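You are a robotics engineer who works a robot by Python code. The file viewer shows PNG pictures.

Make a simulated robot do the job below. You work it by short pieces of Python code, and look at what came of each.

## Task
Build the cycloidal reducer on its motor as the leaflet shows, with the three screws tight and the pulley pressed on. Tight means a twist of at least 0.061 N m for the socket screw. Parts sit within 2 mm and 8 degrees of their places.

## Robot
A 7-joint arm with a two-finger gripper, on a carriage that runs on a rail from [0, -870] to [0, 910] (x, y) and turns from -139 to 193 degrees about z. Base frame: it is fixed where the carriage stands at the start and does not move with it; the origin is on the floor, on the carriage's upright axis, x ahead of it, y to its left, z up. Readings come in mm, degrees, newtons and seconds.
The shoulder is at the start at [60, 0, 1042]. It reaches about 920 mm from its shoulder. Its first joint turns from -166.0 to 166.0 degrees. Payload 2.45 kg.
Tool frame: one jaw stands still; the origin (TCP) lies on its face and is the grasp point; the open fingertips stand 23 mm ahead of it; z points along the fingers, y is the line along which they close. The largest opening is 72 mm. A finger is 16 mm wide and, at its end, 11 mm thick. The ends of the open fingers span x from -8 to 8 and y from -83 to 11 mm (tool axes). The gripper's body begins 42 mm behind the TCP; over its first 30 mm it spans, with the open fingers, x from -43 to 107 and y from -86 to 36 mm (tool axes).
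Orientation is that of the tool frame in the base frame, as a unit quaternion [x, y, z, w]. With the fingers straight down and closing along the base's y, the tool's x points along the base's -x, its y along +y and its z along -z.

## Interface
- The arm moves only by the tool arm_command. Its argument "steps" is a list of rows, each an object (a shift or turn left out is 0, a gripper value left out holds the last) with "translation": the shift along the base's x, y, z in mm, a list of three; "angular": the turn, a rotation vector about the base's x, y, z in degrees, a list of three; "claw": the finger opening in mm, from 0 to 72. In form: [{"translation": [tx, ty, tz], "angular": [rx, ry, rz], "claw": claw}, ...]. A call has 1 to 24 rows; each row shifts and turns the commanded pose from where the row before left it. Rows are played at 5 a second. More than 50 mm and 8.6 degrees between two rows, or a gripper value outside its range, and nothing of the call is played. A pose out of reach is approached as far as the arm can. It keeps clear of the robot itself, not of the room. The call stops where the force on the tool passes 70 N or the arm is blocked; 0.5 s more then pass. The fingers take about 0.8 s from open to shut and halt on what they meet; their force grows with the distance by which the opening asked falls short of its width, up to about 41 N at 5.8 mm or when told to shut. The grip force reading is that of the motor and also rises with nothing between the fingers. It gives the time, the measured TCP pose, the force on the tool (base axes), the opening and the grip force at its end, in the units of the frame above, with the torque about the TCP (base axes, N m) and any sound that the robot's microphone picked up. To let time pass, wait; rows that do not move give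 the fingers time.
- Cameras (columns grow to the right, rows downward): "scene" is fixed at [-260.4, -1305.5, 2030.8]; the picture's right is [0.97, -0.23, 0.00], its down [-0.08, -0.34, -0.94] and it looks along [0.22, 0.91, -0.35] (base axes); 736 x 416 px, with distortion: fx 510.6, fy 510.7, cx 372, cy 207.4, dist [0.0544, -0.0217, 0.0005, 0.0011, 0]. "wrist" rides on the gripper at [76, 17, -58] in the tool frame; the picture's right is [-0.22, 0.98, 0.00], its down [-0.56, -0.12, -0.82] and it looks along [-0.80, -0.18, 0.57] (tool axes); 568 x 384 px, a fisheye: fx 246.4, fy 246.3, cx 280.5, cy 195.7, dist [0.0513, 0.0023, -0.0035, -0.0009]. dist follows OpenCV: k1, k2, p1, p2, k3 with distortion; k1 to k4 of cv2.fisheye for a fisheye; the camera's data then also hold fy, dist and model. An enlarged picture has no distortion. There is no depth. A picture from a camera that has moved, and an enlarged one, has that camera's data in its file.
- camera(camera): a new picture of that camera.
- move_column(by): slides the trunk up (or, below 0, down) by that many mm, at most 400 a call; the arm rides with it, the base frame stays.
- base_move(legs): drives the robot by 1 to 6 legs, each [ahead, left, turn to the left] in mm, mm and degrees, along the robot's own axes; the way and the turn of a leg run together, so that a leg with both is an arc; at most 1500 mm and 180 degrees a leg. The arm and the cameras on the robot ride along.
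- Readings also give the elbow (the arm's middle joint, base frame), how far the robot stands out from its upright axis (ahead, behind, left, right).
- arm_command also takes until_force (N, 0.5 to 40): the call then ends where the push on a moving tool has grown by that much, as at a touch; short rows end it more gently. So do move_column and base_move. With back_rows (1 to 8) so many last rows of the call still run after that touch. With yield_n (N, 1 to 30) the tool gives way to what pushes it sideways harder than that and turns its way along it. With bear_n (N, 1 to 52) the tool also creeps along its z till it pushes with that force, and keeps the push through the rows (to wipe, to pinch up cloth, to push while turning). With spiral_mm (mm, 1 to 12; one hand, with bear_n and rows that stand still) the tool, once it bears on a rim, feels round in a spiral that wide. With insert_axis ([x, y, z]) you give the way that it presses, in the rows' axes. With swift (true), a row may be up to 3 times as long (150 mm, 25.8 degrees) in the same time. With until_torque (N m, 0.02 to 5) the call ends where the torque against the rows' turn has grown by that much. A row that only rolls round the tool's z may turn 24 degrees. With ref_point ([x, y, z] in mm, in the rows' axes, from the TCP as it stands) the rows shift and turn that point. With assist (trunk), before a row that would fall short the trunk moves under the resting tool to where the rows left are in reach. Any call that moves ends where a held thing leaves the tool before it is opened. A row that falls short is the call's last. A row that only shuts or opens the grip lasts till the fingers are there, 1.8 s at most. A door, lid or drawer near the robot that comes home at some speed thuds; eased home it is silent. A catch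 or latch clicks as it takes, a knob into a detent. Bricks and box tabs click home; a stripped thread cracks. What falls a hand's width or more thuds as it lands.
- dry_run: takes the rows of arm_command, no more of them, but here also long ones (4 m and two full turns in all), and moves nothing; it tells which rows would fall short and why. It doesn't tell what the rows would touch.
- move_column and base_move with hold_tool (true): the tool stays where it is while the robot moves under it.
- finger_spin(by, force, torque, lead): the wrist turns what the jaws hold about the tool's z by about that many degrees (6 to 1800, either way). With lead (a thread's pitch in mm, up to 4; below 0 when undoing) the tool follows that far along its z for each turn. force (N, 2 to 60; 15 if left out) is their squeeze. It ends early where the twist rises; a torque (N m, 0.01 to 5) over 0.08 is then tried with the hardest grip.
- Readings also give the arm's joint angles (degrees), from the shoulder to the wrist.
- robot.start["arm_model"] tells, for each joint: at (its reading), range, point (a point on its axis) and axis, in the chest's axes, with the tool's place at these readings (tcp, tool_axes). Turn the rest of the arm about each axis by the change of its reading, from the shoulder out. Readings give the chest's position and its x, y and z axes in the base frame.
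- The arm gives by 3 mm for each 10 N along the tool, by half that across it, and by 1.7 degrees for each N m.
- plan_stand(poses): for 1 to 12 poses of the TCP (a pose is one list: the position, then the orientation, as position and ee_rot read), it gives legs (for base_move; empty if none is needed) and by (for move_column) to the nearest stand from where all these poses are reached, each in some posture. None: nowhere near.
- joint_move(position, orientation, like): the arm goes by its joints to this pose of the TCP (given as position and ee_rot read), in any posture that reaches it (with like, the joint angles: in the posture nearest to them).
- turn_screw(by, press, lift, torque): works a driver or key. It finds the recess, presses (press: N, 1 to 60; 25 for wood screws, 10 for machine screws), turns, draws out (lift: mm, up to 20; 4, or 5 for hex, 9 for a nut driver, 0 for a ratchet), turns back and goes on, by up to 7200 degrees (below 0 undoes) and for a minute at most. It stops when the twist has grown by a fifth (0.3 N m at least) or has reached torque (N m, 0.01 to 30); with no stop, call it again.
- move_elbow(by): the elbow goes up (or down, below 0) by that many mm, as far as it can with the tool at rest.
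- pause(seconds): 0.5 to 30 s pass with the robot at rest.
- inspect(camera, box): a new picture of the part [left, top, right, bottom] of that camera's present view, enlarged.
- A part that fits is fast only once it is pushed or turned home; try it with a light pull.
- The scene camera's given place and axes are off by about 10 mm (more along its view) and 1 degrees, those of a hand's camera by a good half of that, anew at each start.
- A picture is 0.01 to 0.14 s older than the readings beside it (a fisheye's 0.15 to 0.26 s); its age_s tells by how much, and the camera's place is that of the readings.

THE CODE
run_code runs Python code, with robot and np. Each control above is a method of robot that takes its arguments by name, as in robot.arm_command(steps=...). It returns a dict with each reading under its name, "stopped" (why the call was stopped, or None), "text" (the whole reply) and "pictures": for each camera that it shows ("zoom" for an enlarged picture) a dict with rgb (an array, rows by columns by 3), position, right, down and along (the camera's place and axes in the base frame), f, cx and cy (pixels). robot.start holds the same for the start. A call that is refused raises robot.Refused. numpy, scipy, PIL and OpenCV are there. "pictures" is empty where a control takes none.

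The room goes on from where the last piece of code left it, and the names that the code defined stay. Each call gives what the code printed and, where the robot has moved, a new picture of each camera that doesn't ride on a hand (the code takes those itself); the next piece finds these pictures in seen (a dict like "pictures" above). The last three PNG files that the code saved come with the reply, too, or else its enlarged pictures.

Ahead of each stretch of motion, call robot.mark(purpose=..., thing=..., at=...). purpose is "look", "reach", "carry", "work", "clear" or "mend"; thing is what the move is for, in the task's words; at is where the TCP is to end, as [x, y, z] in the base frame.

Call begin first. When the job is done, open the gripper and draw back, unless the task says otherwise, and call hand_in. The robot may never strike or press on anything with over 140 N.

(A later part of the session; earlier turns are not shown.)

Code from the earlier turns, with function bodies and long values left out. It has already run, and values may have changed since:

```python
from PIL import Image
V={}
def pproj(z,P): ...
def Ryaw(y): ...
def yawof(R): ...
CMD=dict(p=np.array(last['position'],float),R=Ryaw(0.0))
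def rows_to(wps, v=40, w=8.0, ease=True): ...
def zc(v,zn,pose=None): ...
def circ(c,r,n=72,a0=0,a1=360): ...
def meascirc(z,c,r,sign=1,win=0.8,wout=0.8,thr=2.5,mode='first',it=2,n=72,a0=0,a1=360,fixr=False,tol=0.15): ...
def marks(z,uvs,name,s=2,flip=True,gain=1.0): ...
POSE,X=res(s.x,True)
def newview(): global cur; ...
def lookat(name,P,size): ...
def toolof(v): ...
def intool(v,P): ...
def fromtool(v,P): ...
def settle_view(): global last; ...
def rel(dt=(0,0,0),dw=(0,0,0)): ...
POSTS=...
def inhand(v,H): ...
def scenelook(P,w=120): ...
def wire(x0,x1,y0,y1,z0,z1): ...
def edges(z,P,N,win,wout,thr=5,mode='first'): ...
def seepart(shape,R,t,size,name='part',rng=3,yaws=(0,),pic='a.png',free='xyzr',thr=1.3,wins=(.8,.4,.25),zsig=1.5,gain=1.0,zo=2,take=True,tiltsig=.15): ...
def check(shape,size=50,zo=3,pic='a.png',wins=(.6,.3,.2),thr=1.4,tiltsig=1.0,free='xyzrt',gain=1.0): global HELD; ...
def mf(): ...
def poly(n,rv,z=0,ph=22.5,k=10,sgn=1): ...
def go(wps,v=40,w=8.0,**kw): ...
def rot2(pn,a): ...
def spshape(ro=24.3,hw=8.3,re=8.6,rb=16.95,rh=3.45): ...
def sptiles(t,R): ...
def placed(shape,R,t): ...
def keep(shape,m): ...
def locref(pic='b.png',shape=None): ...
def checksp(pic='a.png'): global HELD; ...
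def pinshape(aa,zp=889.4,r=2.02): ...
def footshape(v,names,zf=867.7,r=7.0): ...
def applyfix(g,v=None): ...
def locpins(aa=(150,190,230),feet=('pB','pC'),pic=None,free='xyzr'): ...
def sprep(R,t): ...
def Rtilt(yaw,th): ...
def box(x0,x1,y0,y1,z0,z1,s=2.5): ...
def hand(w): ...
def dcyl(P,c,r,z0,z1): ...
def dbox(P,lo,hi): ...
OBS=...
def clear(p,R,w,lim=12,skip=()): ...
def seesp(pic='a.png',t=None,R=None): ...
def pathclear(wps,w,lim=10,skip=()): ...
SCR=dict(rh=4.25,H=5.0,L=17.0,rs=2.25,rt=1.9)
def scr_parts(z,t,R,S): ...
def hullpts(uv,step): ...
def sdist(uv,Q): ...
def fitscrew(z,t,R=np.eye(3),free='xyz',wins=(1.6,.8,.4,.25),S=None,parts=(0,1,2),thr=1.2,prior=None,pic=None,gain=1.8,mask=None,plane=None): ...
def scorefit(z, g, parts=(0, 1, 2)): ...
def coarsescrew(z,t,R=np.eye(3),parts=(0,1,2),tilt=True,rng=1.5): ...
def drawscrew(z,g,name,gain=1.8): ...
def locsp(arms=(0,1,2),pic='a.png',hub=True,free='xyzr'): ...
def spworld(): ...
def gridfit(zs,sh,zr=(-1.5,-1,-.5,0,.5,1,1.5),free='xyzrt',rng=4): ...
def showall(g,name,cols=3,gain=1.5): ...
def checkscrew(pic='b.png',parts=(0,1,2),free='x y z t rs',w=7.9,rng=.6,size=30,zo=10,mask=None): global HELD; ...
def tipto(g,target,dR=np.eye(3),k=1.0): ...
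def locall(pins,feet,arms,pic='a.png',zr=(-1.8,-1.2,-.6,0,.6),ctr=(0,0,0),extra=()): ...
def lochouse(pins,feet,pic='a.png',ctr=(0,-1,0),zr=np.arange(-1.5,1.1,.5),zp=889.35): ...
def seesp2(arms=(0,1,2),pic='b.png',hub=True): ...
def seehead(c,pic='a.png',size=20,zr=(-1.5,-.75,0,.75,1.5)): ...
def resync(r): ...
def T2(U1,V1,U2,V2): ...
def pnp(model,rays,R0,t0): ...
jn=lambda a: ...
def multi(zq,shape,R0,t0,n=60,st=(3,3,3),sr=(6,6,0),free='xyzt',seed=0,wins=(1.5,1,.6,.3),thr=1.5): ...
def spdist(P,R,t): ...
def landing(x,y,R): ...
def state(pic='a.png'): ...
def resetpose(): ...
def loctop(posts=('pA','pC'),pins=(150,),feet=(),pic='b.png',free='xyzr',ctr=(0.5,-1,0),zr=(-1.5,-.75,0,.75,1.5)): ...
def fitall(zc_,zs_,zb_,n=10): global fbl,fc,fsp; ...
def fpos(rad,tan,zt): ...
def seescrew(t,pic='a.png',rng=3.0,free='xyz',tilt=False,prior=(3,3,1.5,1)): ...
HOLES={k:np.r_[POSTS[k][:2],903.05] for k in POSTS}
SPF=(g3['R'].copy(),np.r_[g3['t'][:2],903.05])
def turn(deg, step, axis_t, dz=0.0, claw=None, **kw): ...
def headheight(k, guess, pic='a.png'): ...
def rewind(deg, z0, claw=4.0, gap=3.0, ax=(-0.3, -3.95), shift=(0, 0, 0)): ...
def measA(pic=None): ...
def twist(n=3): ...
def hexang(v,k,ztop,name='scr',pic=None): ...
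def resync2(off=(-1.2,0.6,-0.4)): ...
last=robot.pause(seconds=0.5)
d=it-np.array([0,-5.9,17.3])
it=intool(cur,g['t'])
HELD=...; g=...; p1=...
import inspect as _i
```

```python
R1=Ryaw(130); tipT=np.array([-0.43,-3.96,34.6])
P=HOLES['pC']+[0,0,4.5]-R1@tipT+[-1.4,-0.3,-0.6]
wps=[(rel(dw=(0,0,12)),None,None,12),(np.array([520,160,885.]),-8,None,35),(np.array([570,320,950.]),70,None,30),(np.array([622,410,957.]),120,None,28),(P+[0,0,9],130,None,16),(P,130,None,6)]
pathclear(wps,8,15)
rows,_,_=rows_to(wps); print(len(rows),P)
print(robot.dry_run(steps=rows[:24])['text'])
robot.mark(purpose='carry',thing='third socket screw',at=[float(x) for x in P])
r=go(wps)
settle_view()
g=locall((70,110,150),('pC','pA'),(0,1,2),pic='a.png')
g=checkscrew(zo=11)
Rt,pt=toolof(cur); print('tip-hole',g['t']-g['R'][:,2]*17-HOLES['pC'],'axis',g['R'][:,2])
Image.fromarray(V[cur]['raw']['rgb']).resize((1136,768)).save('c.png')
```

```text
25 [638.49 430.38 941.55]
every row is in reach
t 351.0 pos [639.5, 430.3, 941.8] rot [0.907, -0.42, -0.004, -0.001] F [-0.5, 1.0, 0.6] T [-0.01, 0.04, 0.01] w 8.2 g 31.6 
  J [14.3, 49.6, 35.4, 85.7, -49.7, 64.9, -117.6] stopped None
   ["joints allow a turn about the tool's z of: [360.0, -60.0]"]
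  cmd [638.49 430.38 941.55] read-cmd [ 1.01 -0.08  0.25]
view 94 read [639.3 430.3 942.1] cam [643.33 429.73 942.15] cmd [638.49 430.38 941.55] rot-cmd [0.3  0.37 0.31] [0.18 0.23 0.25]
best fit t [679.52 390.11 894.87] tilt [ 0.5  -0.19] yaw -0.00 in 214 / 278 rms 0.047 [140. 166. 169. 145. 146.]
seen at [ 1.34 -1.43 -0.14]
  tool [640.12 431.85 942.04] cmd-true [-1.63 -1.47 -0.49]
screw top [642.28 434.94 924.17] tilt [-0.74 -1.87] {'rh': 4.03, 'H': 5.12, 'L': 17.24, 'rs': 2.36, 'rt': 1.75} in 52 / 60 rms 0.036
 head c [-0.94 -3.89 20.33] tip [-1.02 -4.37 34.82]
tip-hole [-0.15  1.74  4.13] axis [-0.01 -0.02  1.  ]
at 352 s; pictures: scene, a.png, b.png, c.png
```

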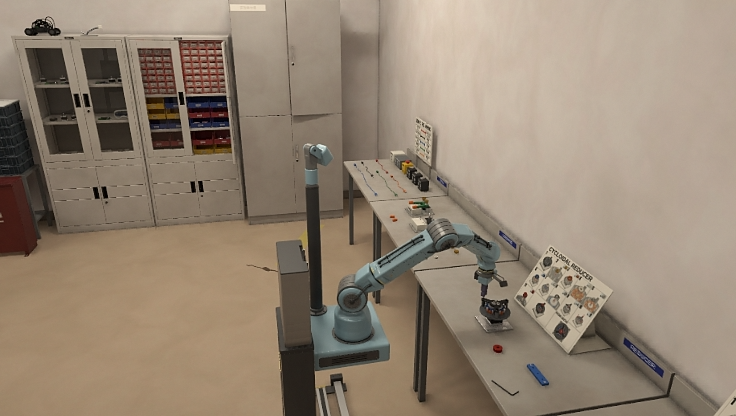

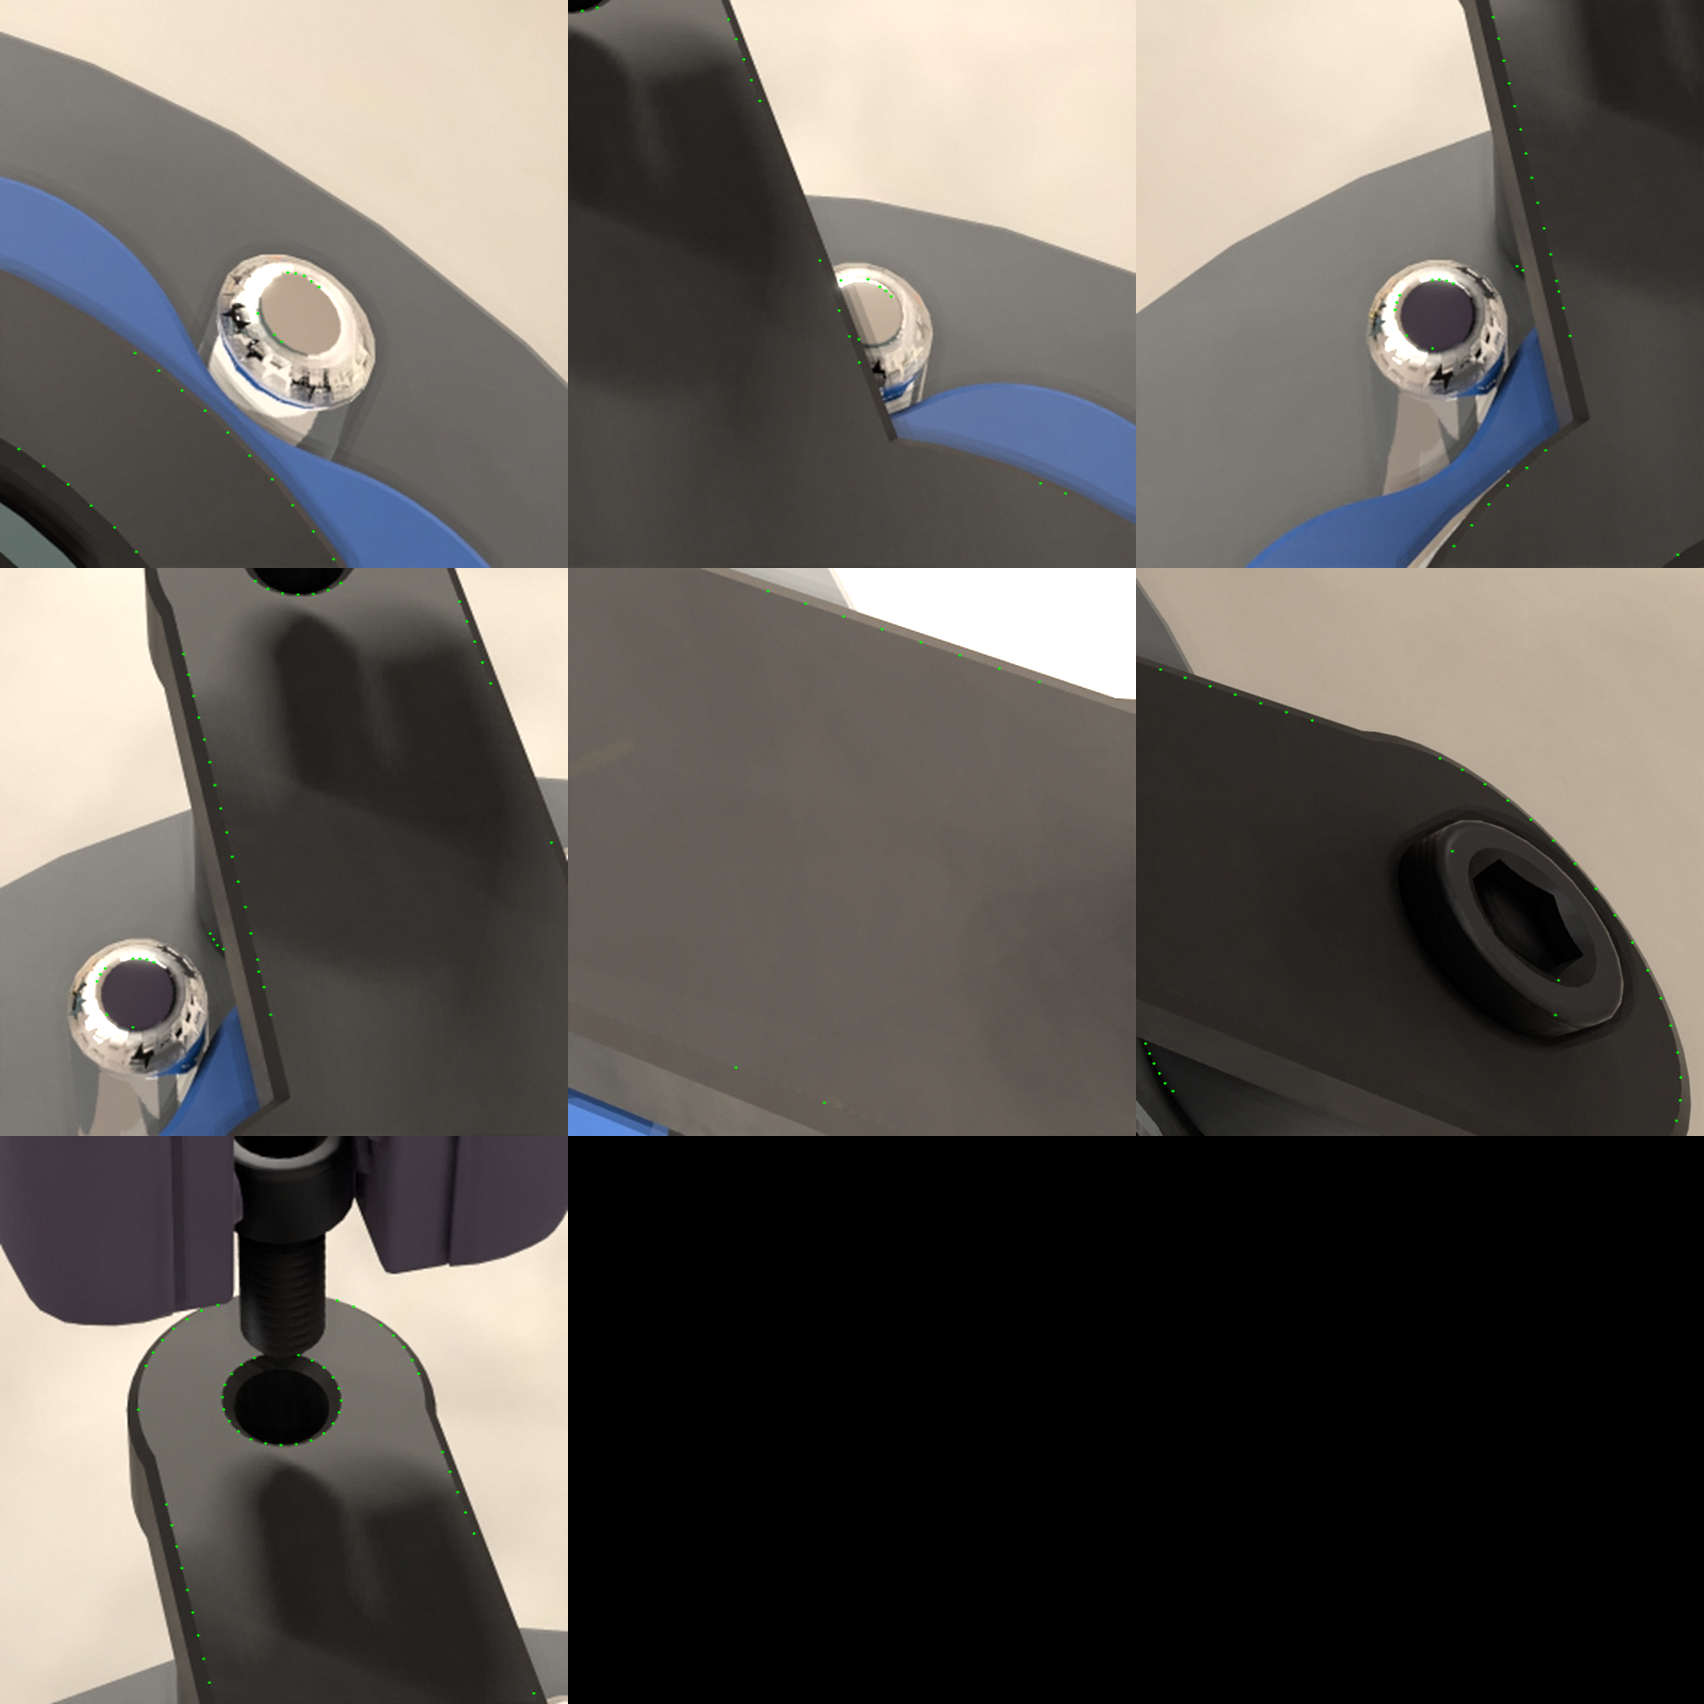

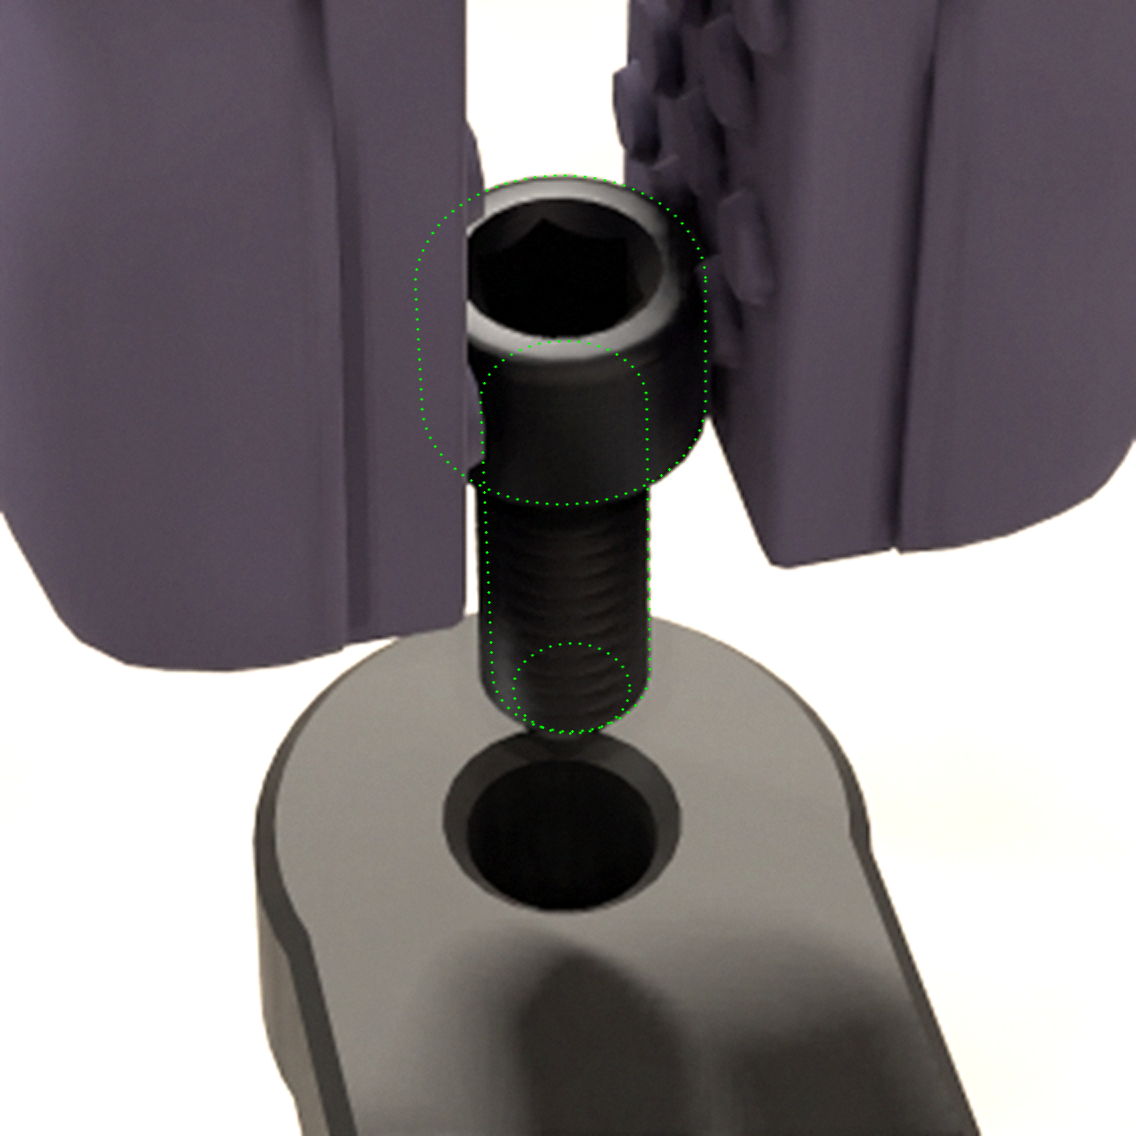

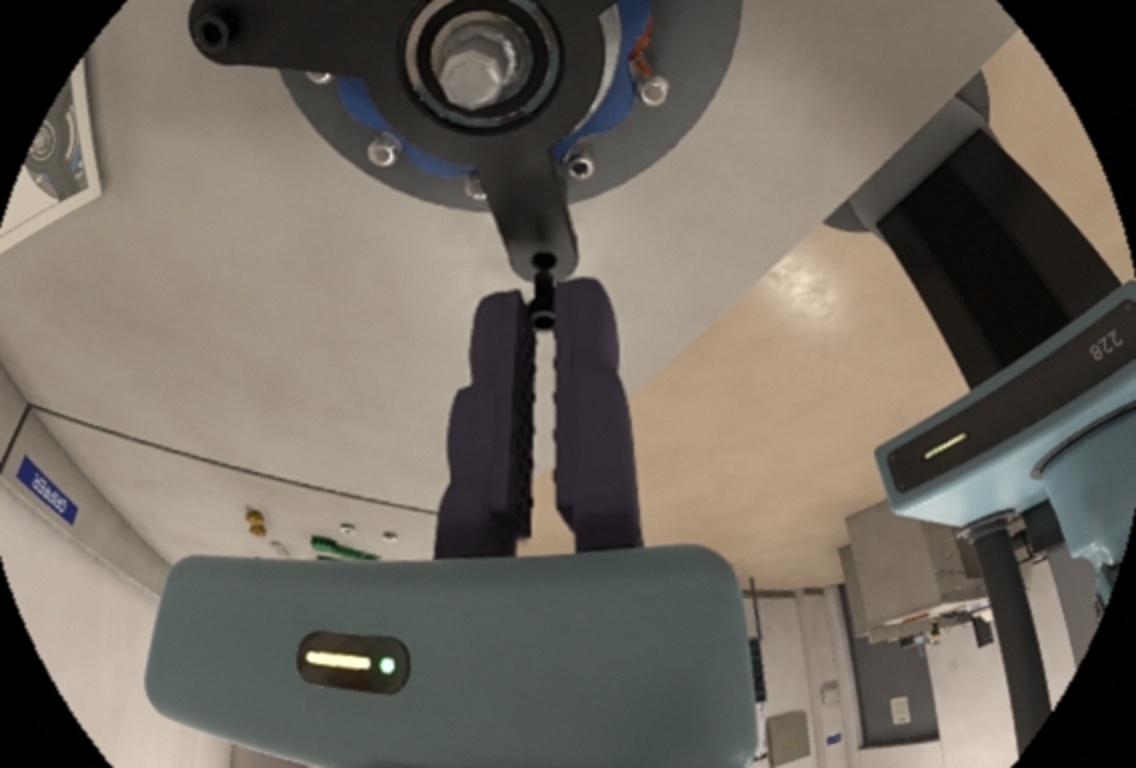

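```python
print(SCR)
d=np.array([-0.05,-1.4,0])
P1=CMD['p']+d+[0,0,-2.0]; P2=P1+[0,0,-11.6]
r=go([(P1,None,None,1.2),(P1+[0,0,-4],None,None,1.4),(P2,None,None,1.6)],until_force=3)
settle_view()
g=lochouse((70,150),('pC',),pic=None) if False else locall((70,150),('pC',),(0,1),pic=None)
P=seehead(np.r_[POSTS['pC'][:2],911.5],pic='a.png',size=26)
```

```text
{'rh': np.float64(4.03), 'H': np.float64(5.1211882841610965), 'L': np.float64(17.2426778849747), 'rs': 2.4, 'rt': 1.75}
t 353.6 pos [638.5, 428.0, 935.2] rot [0.907, -0.42, -0.004, -0.001] F [0.1, -0.8, 0.5] T [0.05, -0.02, 0.0] w 8.2 g 31.8 
  J [14.5, 50.0, 35.1, 86.1, -49.8, 64.0, -117.2] stopped stopped in row 8: the force on the tool changed by as much as was asked; the commanded pose now lies on the row's line, as far along as the tool got
   ["joints allow a turn about the tool's z of: [360.0, -60.0]", "stopped in row 8: the force on the tool changed by as much as was asked; the commanded pose now lies on the row's line, as far along as the tool got"]
  cmd [638.44 428.98 935.2 ] read-cmd [ 0.06 -0.98  0.  ]
view 95 read [638.6 428.1 935.2] cam [642.86 427.15 935.76] cmd [638.44 428.98 935.2 ] rot-cmd [0.3  0.37 0.31] [0.17 0.27 0.19]
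best fit t [679.35 390.15 894.11] tilt [ 0.57 -0.52] yaw -0.16 in 176 / 223 rms 0.055 [120. 125. 120. 124. 123.]
seen at [ 1.17 -1.39 -0.9 ]
  tool [639.83 429.32 936.35] cmd-true [-1.39 -0.34 -1.15]
head top [642.63 433.55 911.85] off axis [-0.02 -0.01] r 2.84 frac 0.40 in tool [-1.29 -5.24 24.43]
at 354 s; pictures: scene, a.png
```

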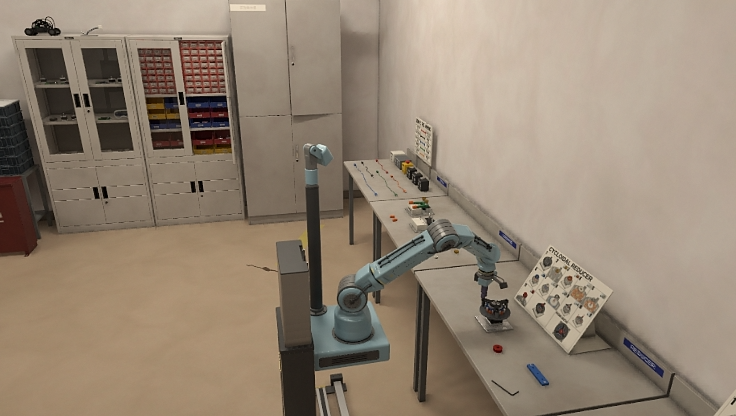

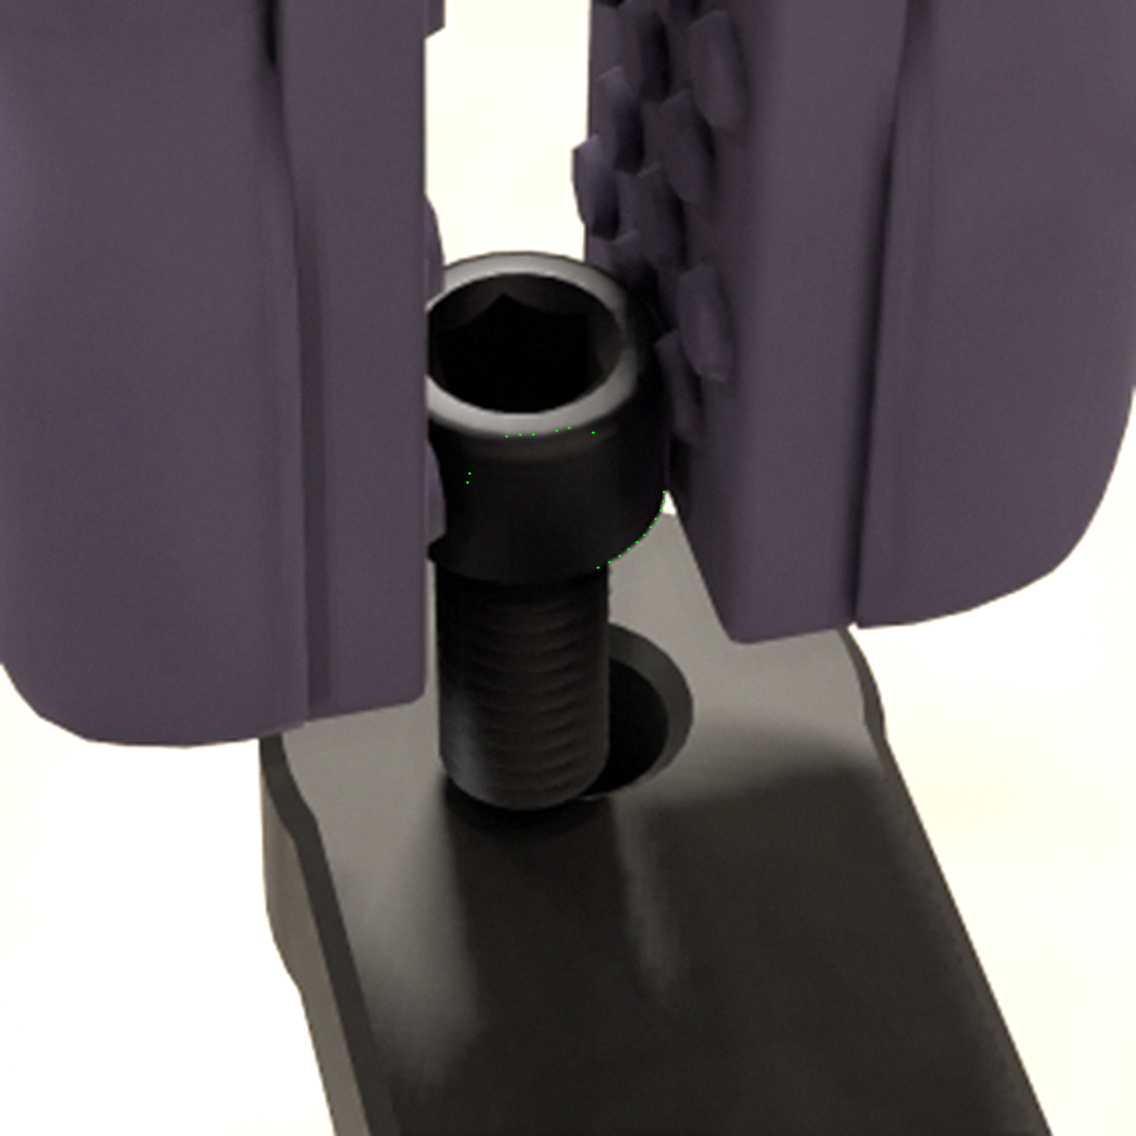

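```python
H0=HELD
g=checkscrew(zo=11,free='x y z t',pic='b.png')
print('tip-hole',g['t']-g['R'][:,2]*17.24-HOLES['pC'],'axis',g['R'][:,2])
z=zc(cur,'scr')
m=meascirc(z,HOLES['pC'],3.25,1,.6,.6,1.5,mode='max'); print(m and (m['c'],m['r'],m['frac']))
marks(z,[pproj(z,circ(HOLES['pC'],3.25)[0])],'a.png',gain=1.5)
```

```text
screw top [642.04 432.24 918.57] tilt [ 1.79 -2.08] {'rh': 4.03, 'H': 5.12, 'L': 17.24, 'rs': 2.4, 'rt': 1.75} in 36 / 45 rms 0.029
 head c [-0.77 -3.9  20.23] tip [-1.18 -4.2  34.72]
tip-hole [-0.9  -0.82 -1.71] axis [ 0.02 -0.03  1.  ]
(array([642.4 , 433.02, 903.05]), np.float64(3.521458826219148), np.float64(0.4444444444444444))
at 354 s; pictures: b.png, a.png
```

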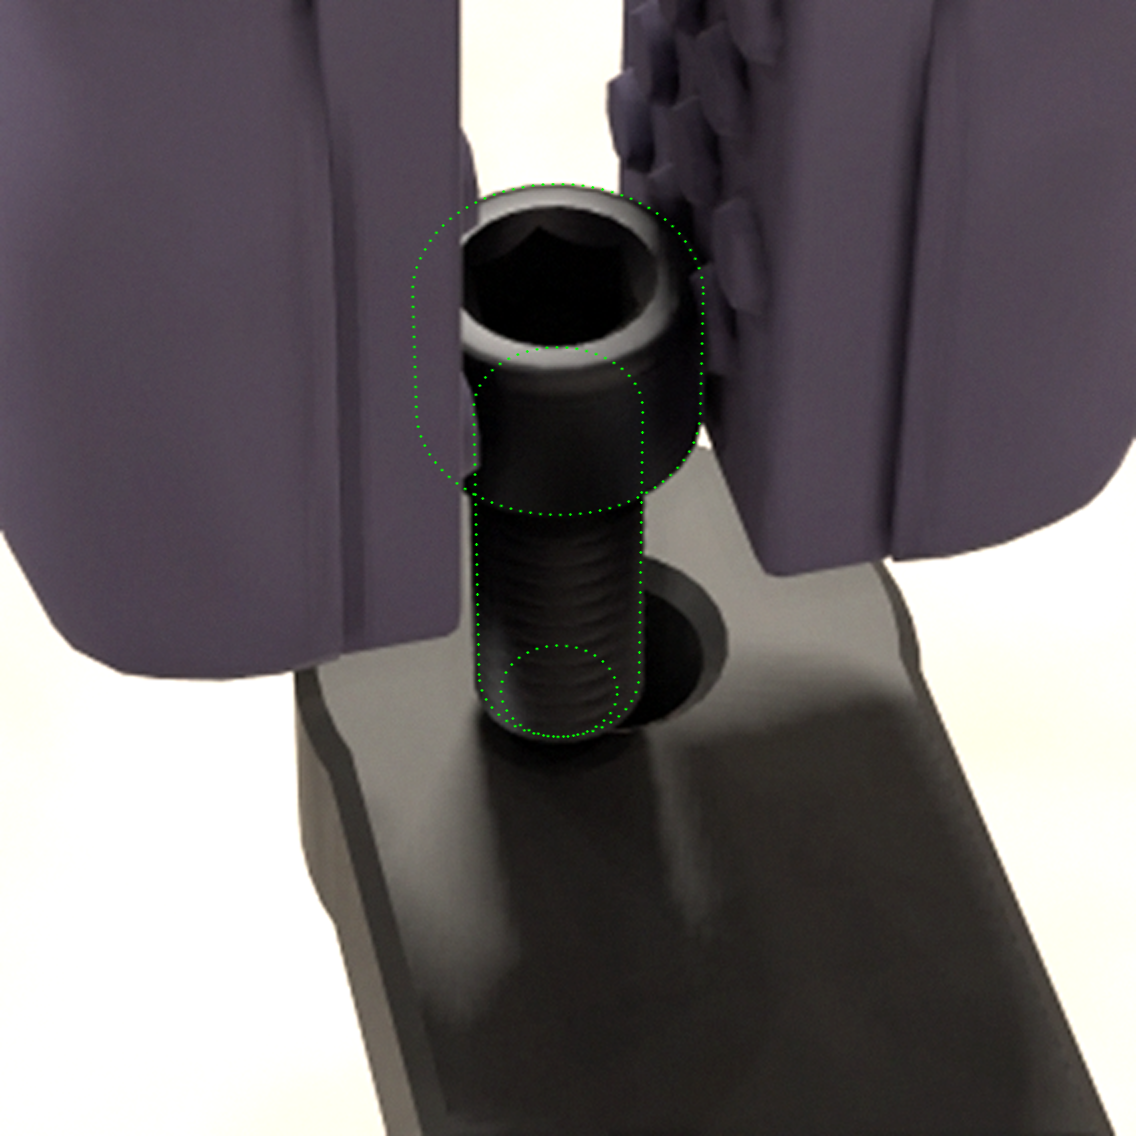

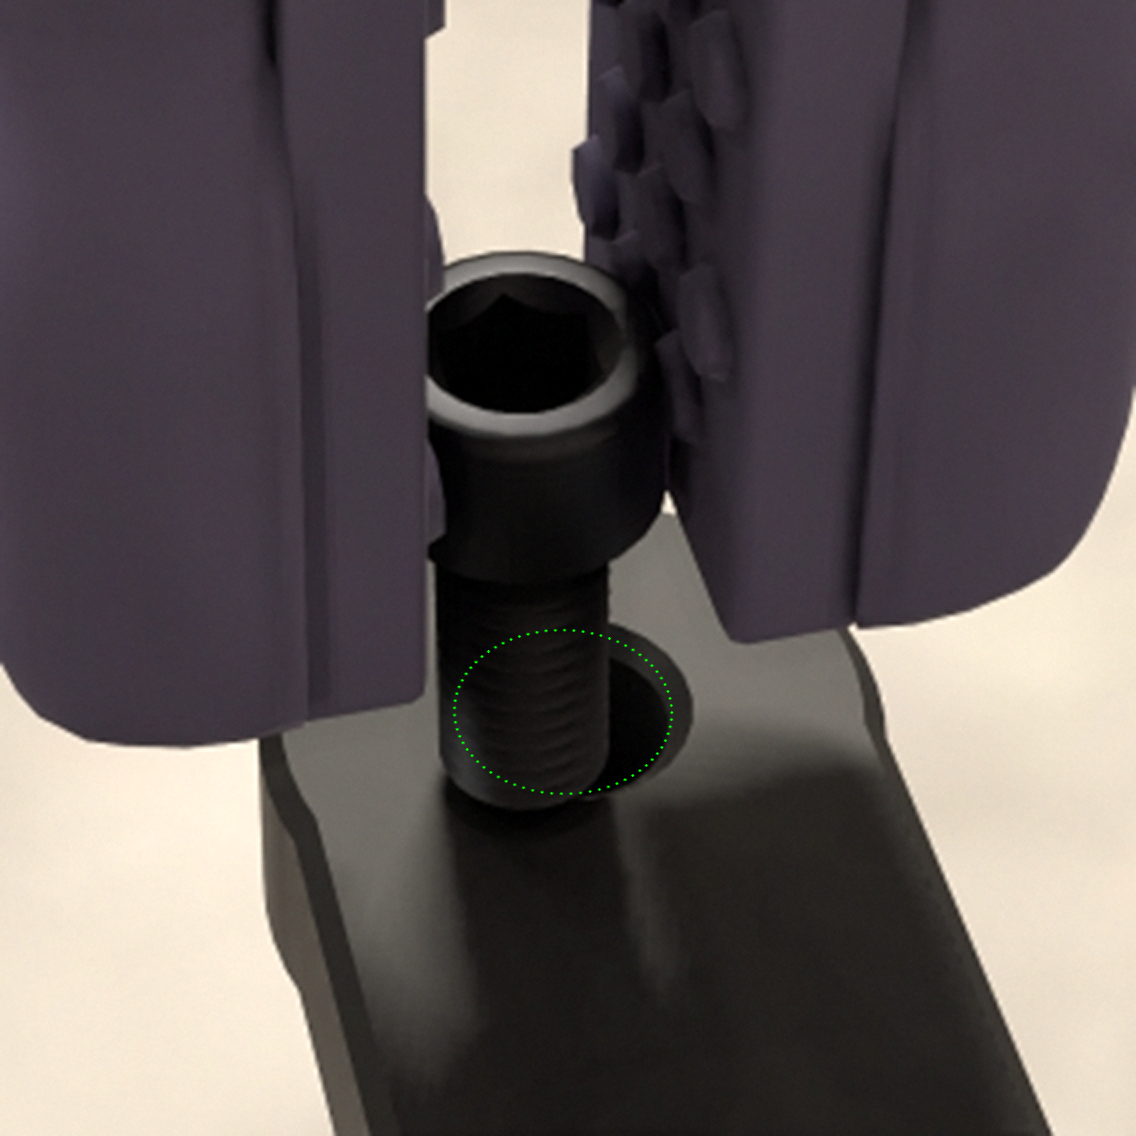

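```python
print(SPF)
resetpose()
g=lochouse((70,150,190),(),pic='a.png',ctr=(1,-1,0),zr=np.arange(-4,2.1,.75))
f=seesp2((0,1),pic='b.png')
Image.fromarray(V[cur]['raw']['rgb']).resize((1136,768)).save('c.png')
```

```text
(array([[ 0.99, -0.17,  0.  ],
       [ 0.17,  0.99,  0.  ],
       [ 0.  ,  0.  ,  1.  ]]), array([678.29, 391.51, 903.05]))
best fit t [679.83 389.81 894.84] tilt [0.02 0.06] yaw -0.01 in 64 / 83 rms 0.040 [53. 50. 50. 50. 50. 50. 50. 50. 49.]
seen at [ 1.65 -1.73 -0.17]
  tool [639.02 429.36 935.6 ] cmd-true [-0.58 -0.38 -0.4 ] yaw 130.2609164217472
best fit t [677.92 391.63 902.83] tilt [0. 0.] yaw 10.01 in 203 / 230 rms 0.030 [183. 183. 183.]
spider [677.92 391.63 902.83] [-0.26  0.09] [ 0.    0.   10.01]
  pA [-0.25 -0.11  7.82]
  pC [-0.09  0.19  7.82]
  pB [-0.43  0.19  7.82]
at 354 s; pictures: a.png, b.png, c.png
```

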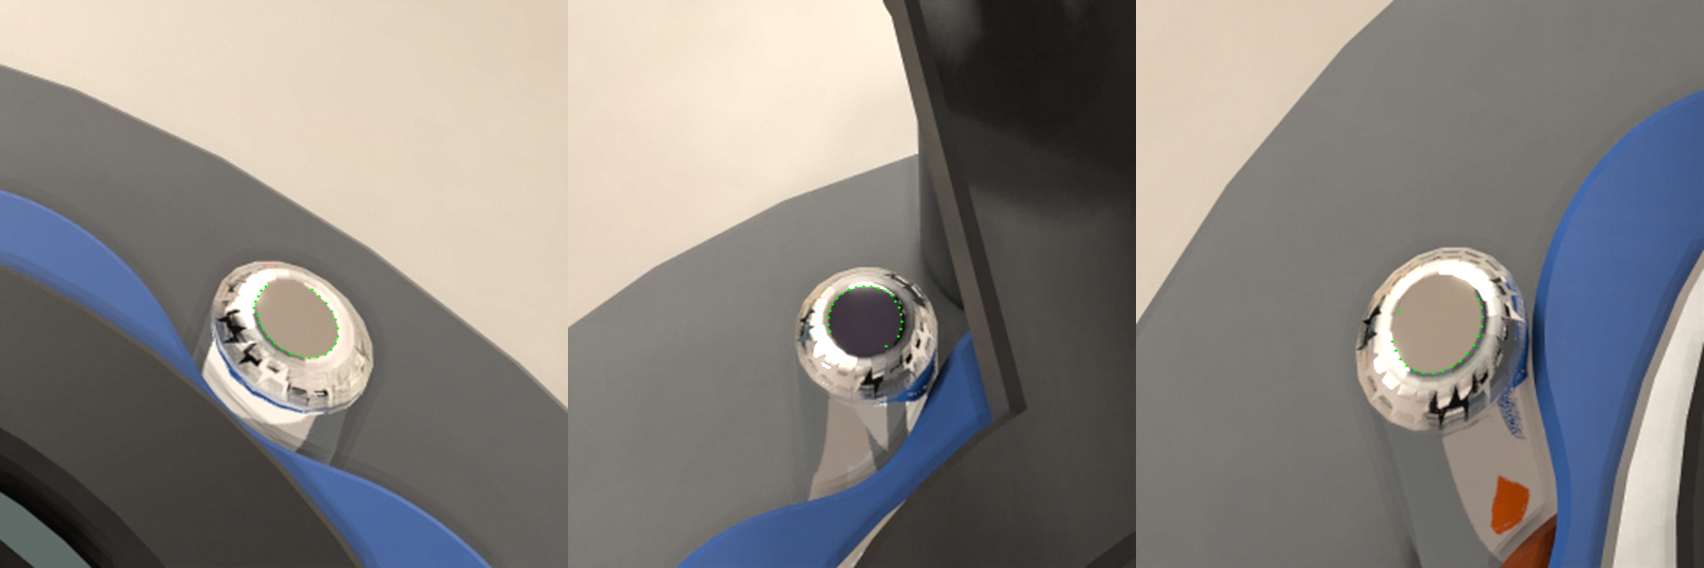

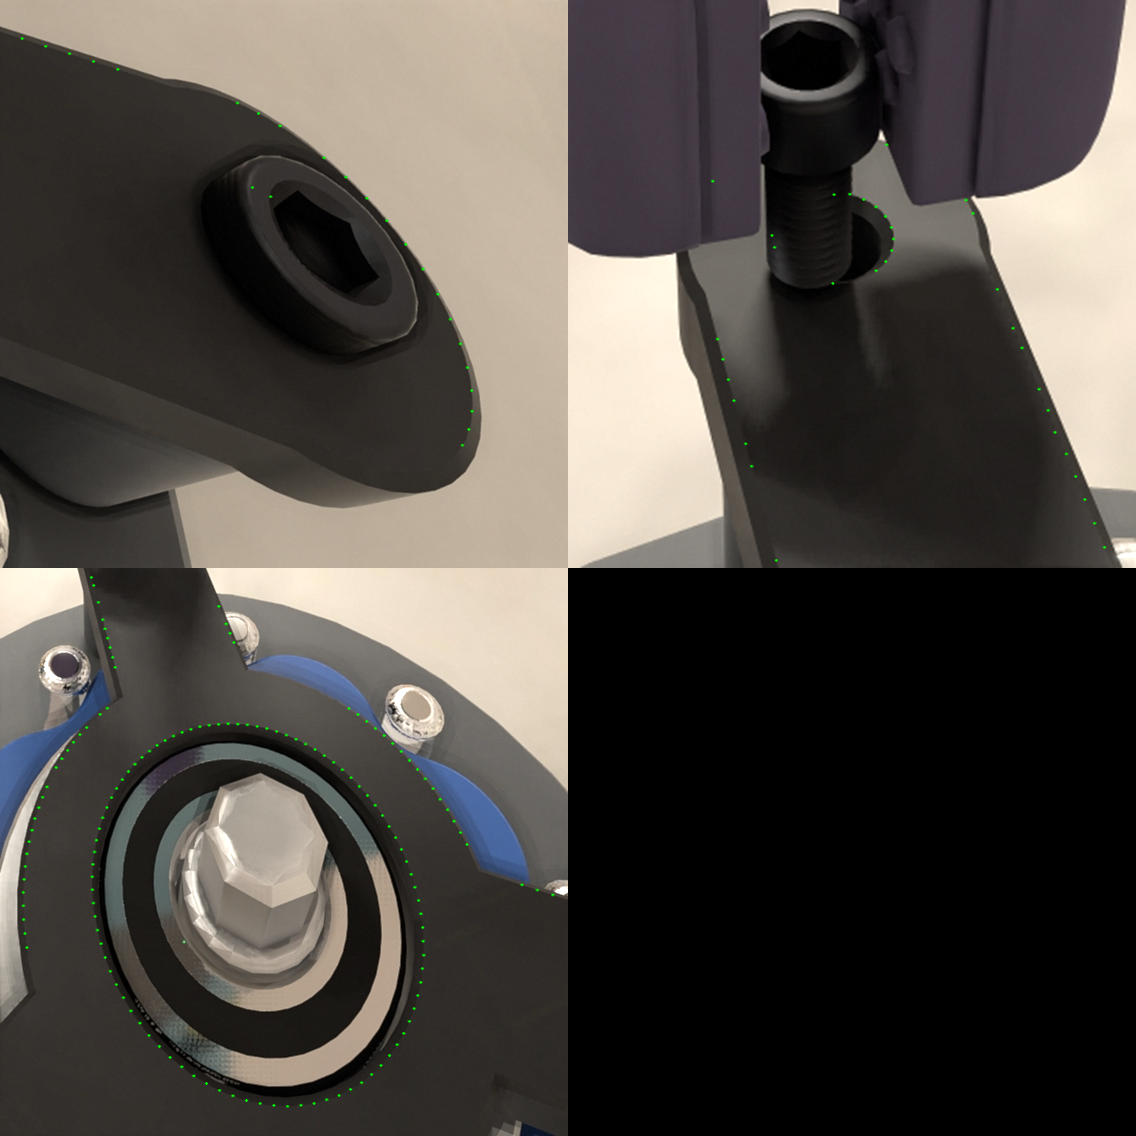

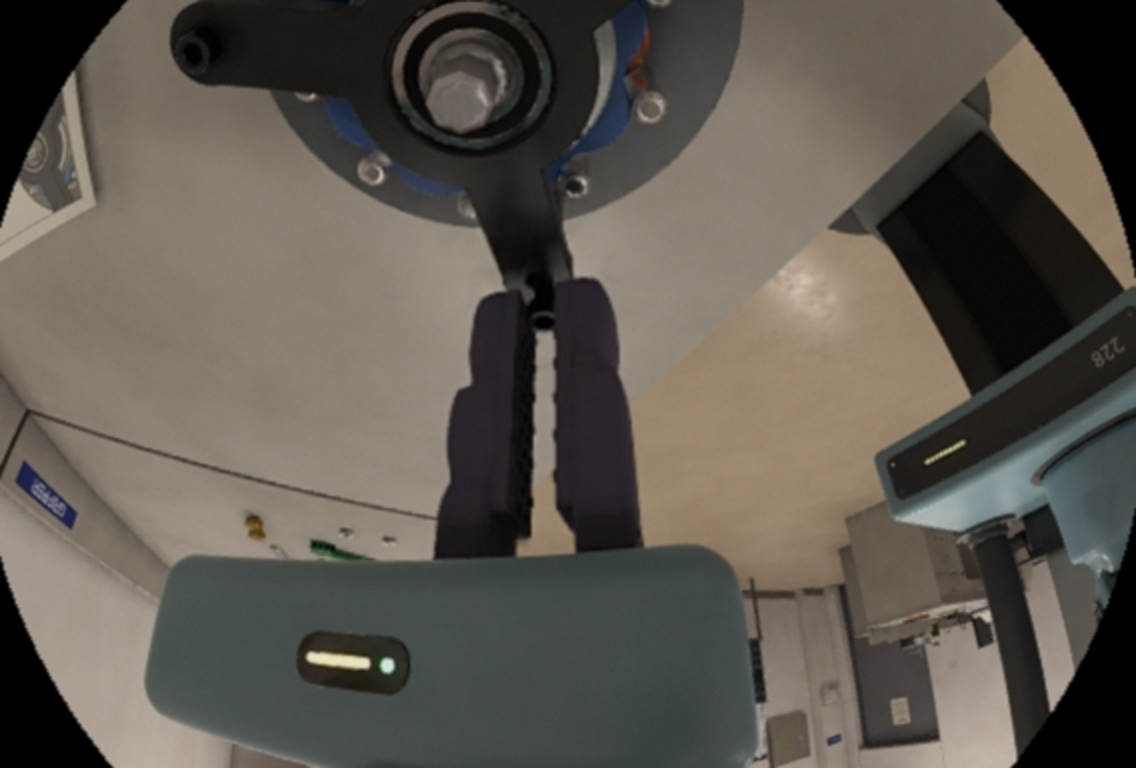

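```python
R_,t_=inhand(cur,HELD); tip=t_-R_[:,2]*17.24; o=POSE[cur][1]
s=(902.9-o[2])/(tip[2]-o[2]); tip2=o+(tip-o)*s; top2=o+(t_-o)*s
print('scale',s,'tip',tip2,'top',top2,'in tool',intool(cur,tip2),intool(cur,top2))
TIPT=intool(cur,tip2)
HC=np.r_[POSTS['pC'][:2]+[-0.05,0.1],902.85]
d=HC-tip2; print('need',d)
r=go([(rel(dw=(d[0]*.4,d[1]*.4,1.0)),None,None,1.5),(rel(dw=(d[0]*.9,d[1]*.9,0.8)),None,None,1.5)])
settle_view()
g=lochouse((70,150,190),(),pic=None,ctr=(1.5,-1.5,0),zr=np.arange(-1,1.1,.5))
print('tip-hole',fromtool(cur,TIPT)-HC)
z=lookat('held',HC+[0,0,4],26); marks(z,[pproj(z,circ(HC,3.45)[0]),pproj(z,circ(fromtool(cur,TIPT),1.72)[0])],'a.png',gain=1.5)
```

```text
scale 0.9767791238836385 tip [642.19 431.27 902.9 ] top [642.31 430.62 919.73] in tool [ 0.78 -3.68 32.69] [ 1.26 -3.33 15.86]
need [ 0.41  2.39 -0.05]
t 354.9 pos [640.1, 431.2, 937.1] rot [0.907, -0.42, -0.004, -0.001] F [-0.3, -0.5, 0.2] T [0.01, 0.0, 0.01] w 8.2 g 32.0 
  J [14.1, 50.0, 35.1, 85.8, -49.8, 64.3, -117.1] stopped None
   ["joints allow a turn about the tool's z of: [360.0, -60.0]"]
  cmd [638.81 431.13 936.  ] read-cmd [1.29 0.07 1.1 ]
view 96 read [640.2 430.9 937. ] cam [643.38 429.84 937.47] cmd [638.81 431.13 936.  ] rot-cmd [0.3  0.37 0.31] [0.14 0.17 0.17]
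best fit t [680.25 389.38 895.68] tilt [0.01 0.05] yaw -0.05 in 69 / 83 rms 0.042 [56. 56. 56. 56. 56.]
seen at [ 2.07 -2.16  0.67]
  tool [639.65 432.5  936.52] cmd-true [-0.84 -1.37 -0.52] yaw 130.28695079295667
tip-hole [0.24 0.74 0.97]
at 355 s; pictures: scene, a.png
```

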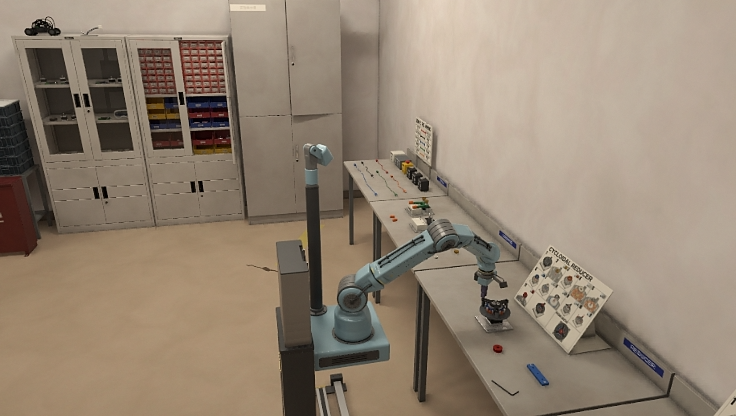

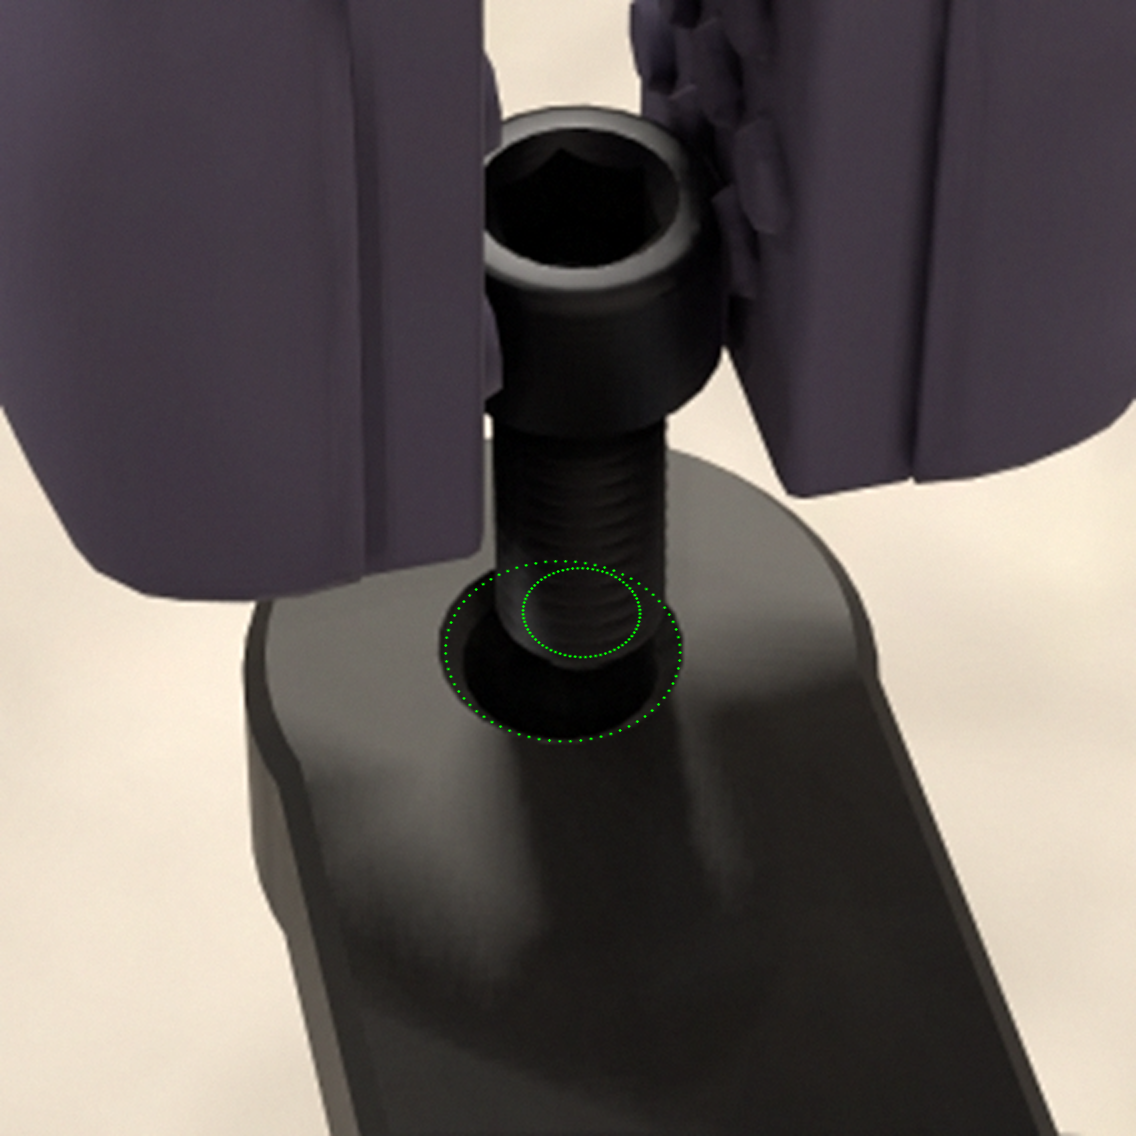

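```python
r=go([(rel(dw=(0,-0.1,-3.0)),None,None,1.0),(rel(dw=(0,-0.2,-10.0)),None,None,1.4)],until_force=4)
settle_view()
g=lochouse((70,150,190),(),pic=None,ctr=(1.5,-1.5,0),zr=np.arange(-1,1.1,.5))
print('tip-hole',fromtool(cur,TIPT)-HC)
P=seehead(np.r_[POSTS['pC'][:2],fromtool(cur,TIPT)[2]+16.9],pic='a.png',size=26)
```

```text
t 357.6 pos [639.4, 431.7, 927.0] rot [0.907, -0.42, -0.003, 0.0] F [0.5, -0.2, 2.0] T [-0.04, 0.06, 0.0] w 8.2 g 31.7 
  J [13.9, 50.7, 34.8, 86.2, -49.9, 63.1, -116.3] stopped None
   ["joints allow a turn about the tool's z of: [360.0, -60.0]"]
  cmd [638.81 430.93 926.  ] read-cmd [0.59 0.77 1.  ]
view 97 read [639.4 431.7 927. ] cam [644.28 430.2  928.74] cmd [638.81 430.93 926.  ] rot-cmd [0.15 0.31 0.31] [0.21 0.15 0.18]
best fit t [680.57 390.12 895.22] tilt [0.02 0.09] yaw -0.03 in 69 / 83 rms 0.036 [58. 59. 59. 58. 59.]
seen at [ 2.39 -1.42  0.21]
  tool [639.38 432.36 927.58] cmd-true [-0.57 -1.43 -1.58] yaw 130.27268418049786
tip-hole [ 0.01  0.57 -7.96]
head top [642.68 433.58 911.7 ] off axis [0.04 0.02] r 2.76 frac 0.85 in tool [ 1.27 -3.31 15.88]
at 358 s; pictures: scene, a.png
```

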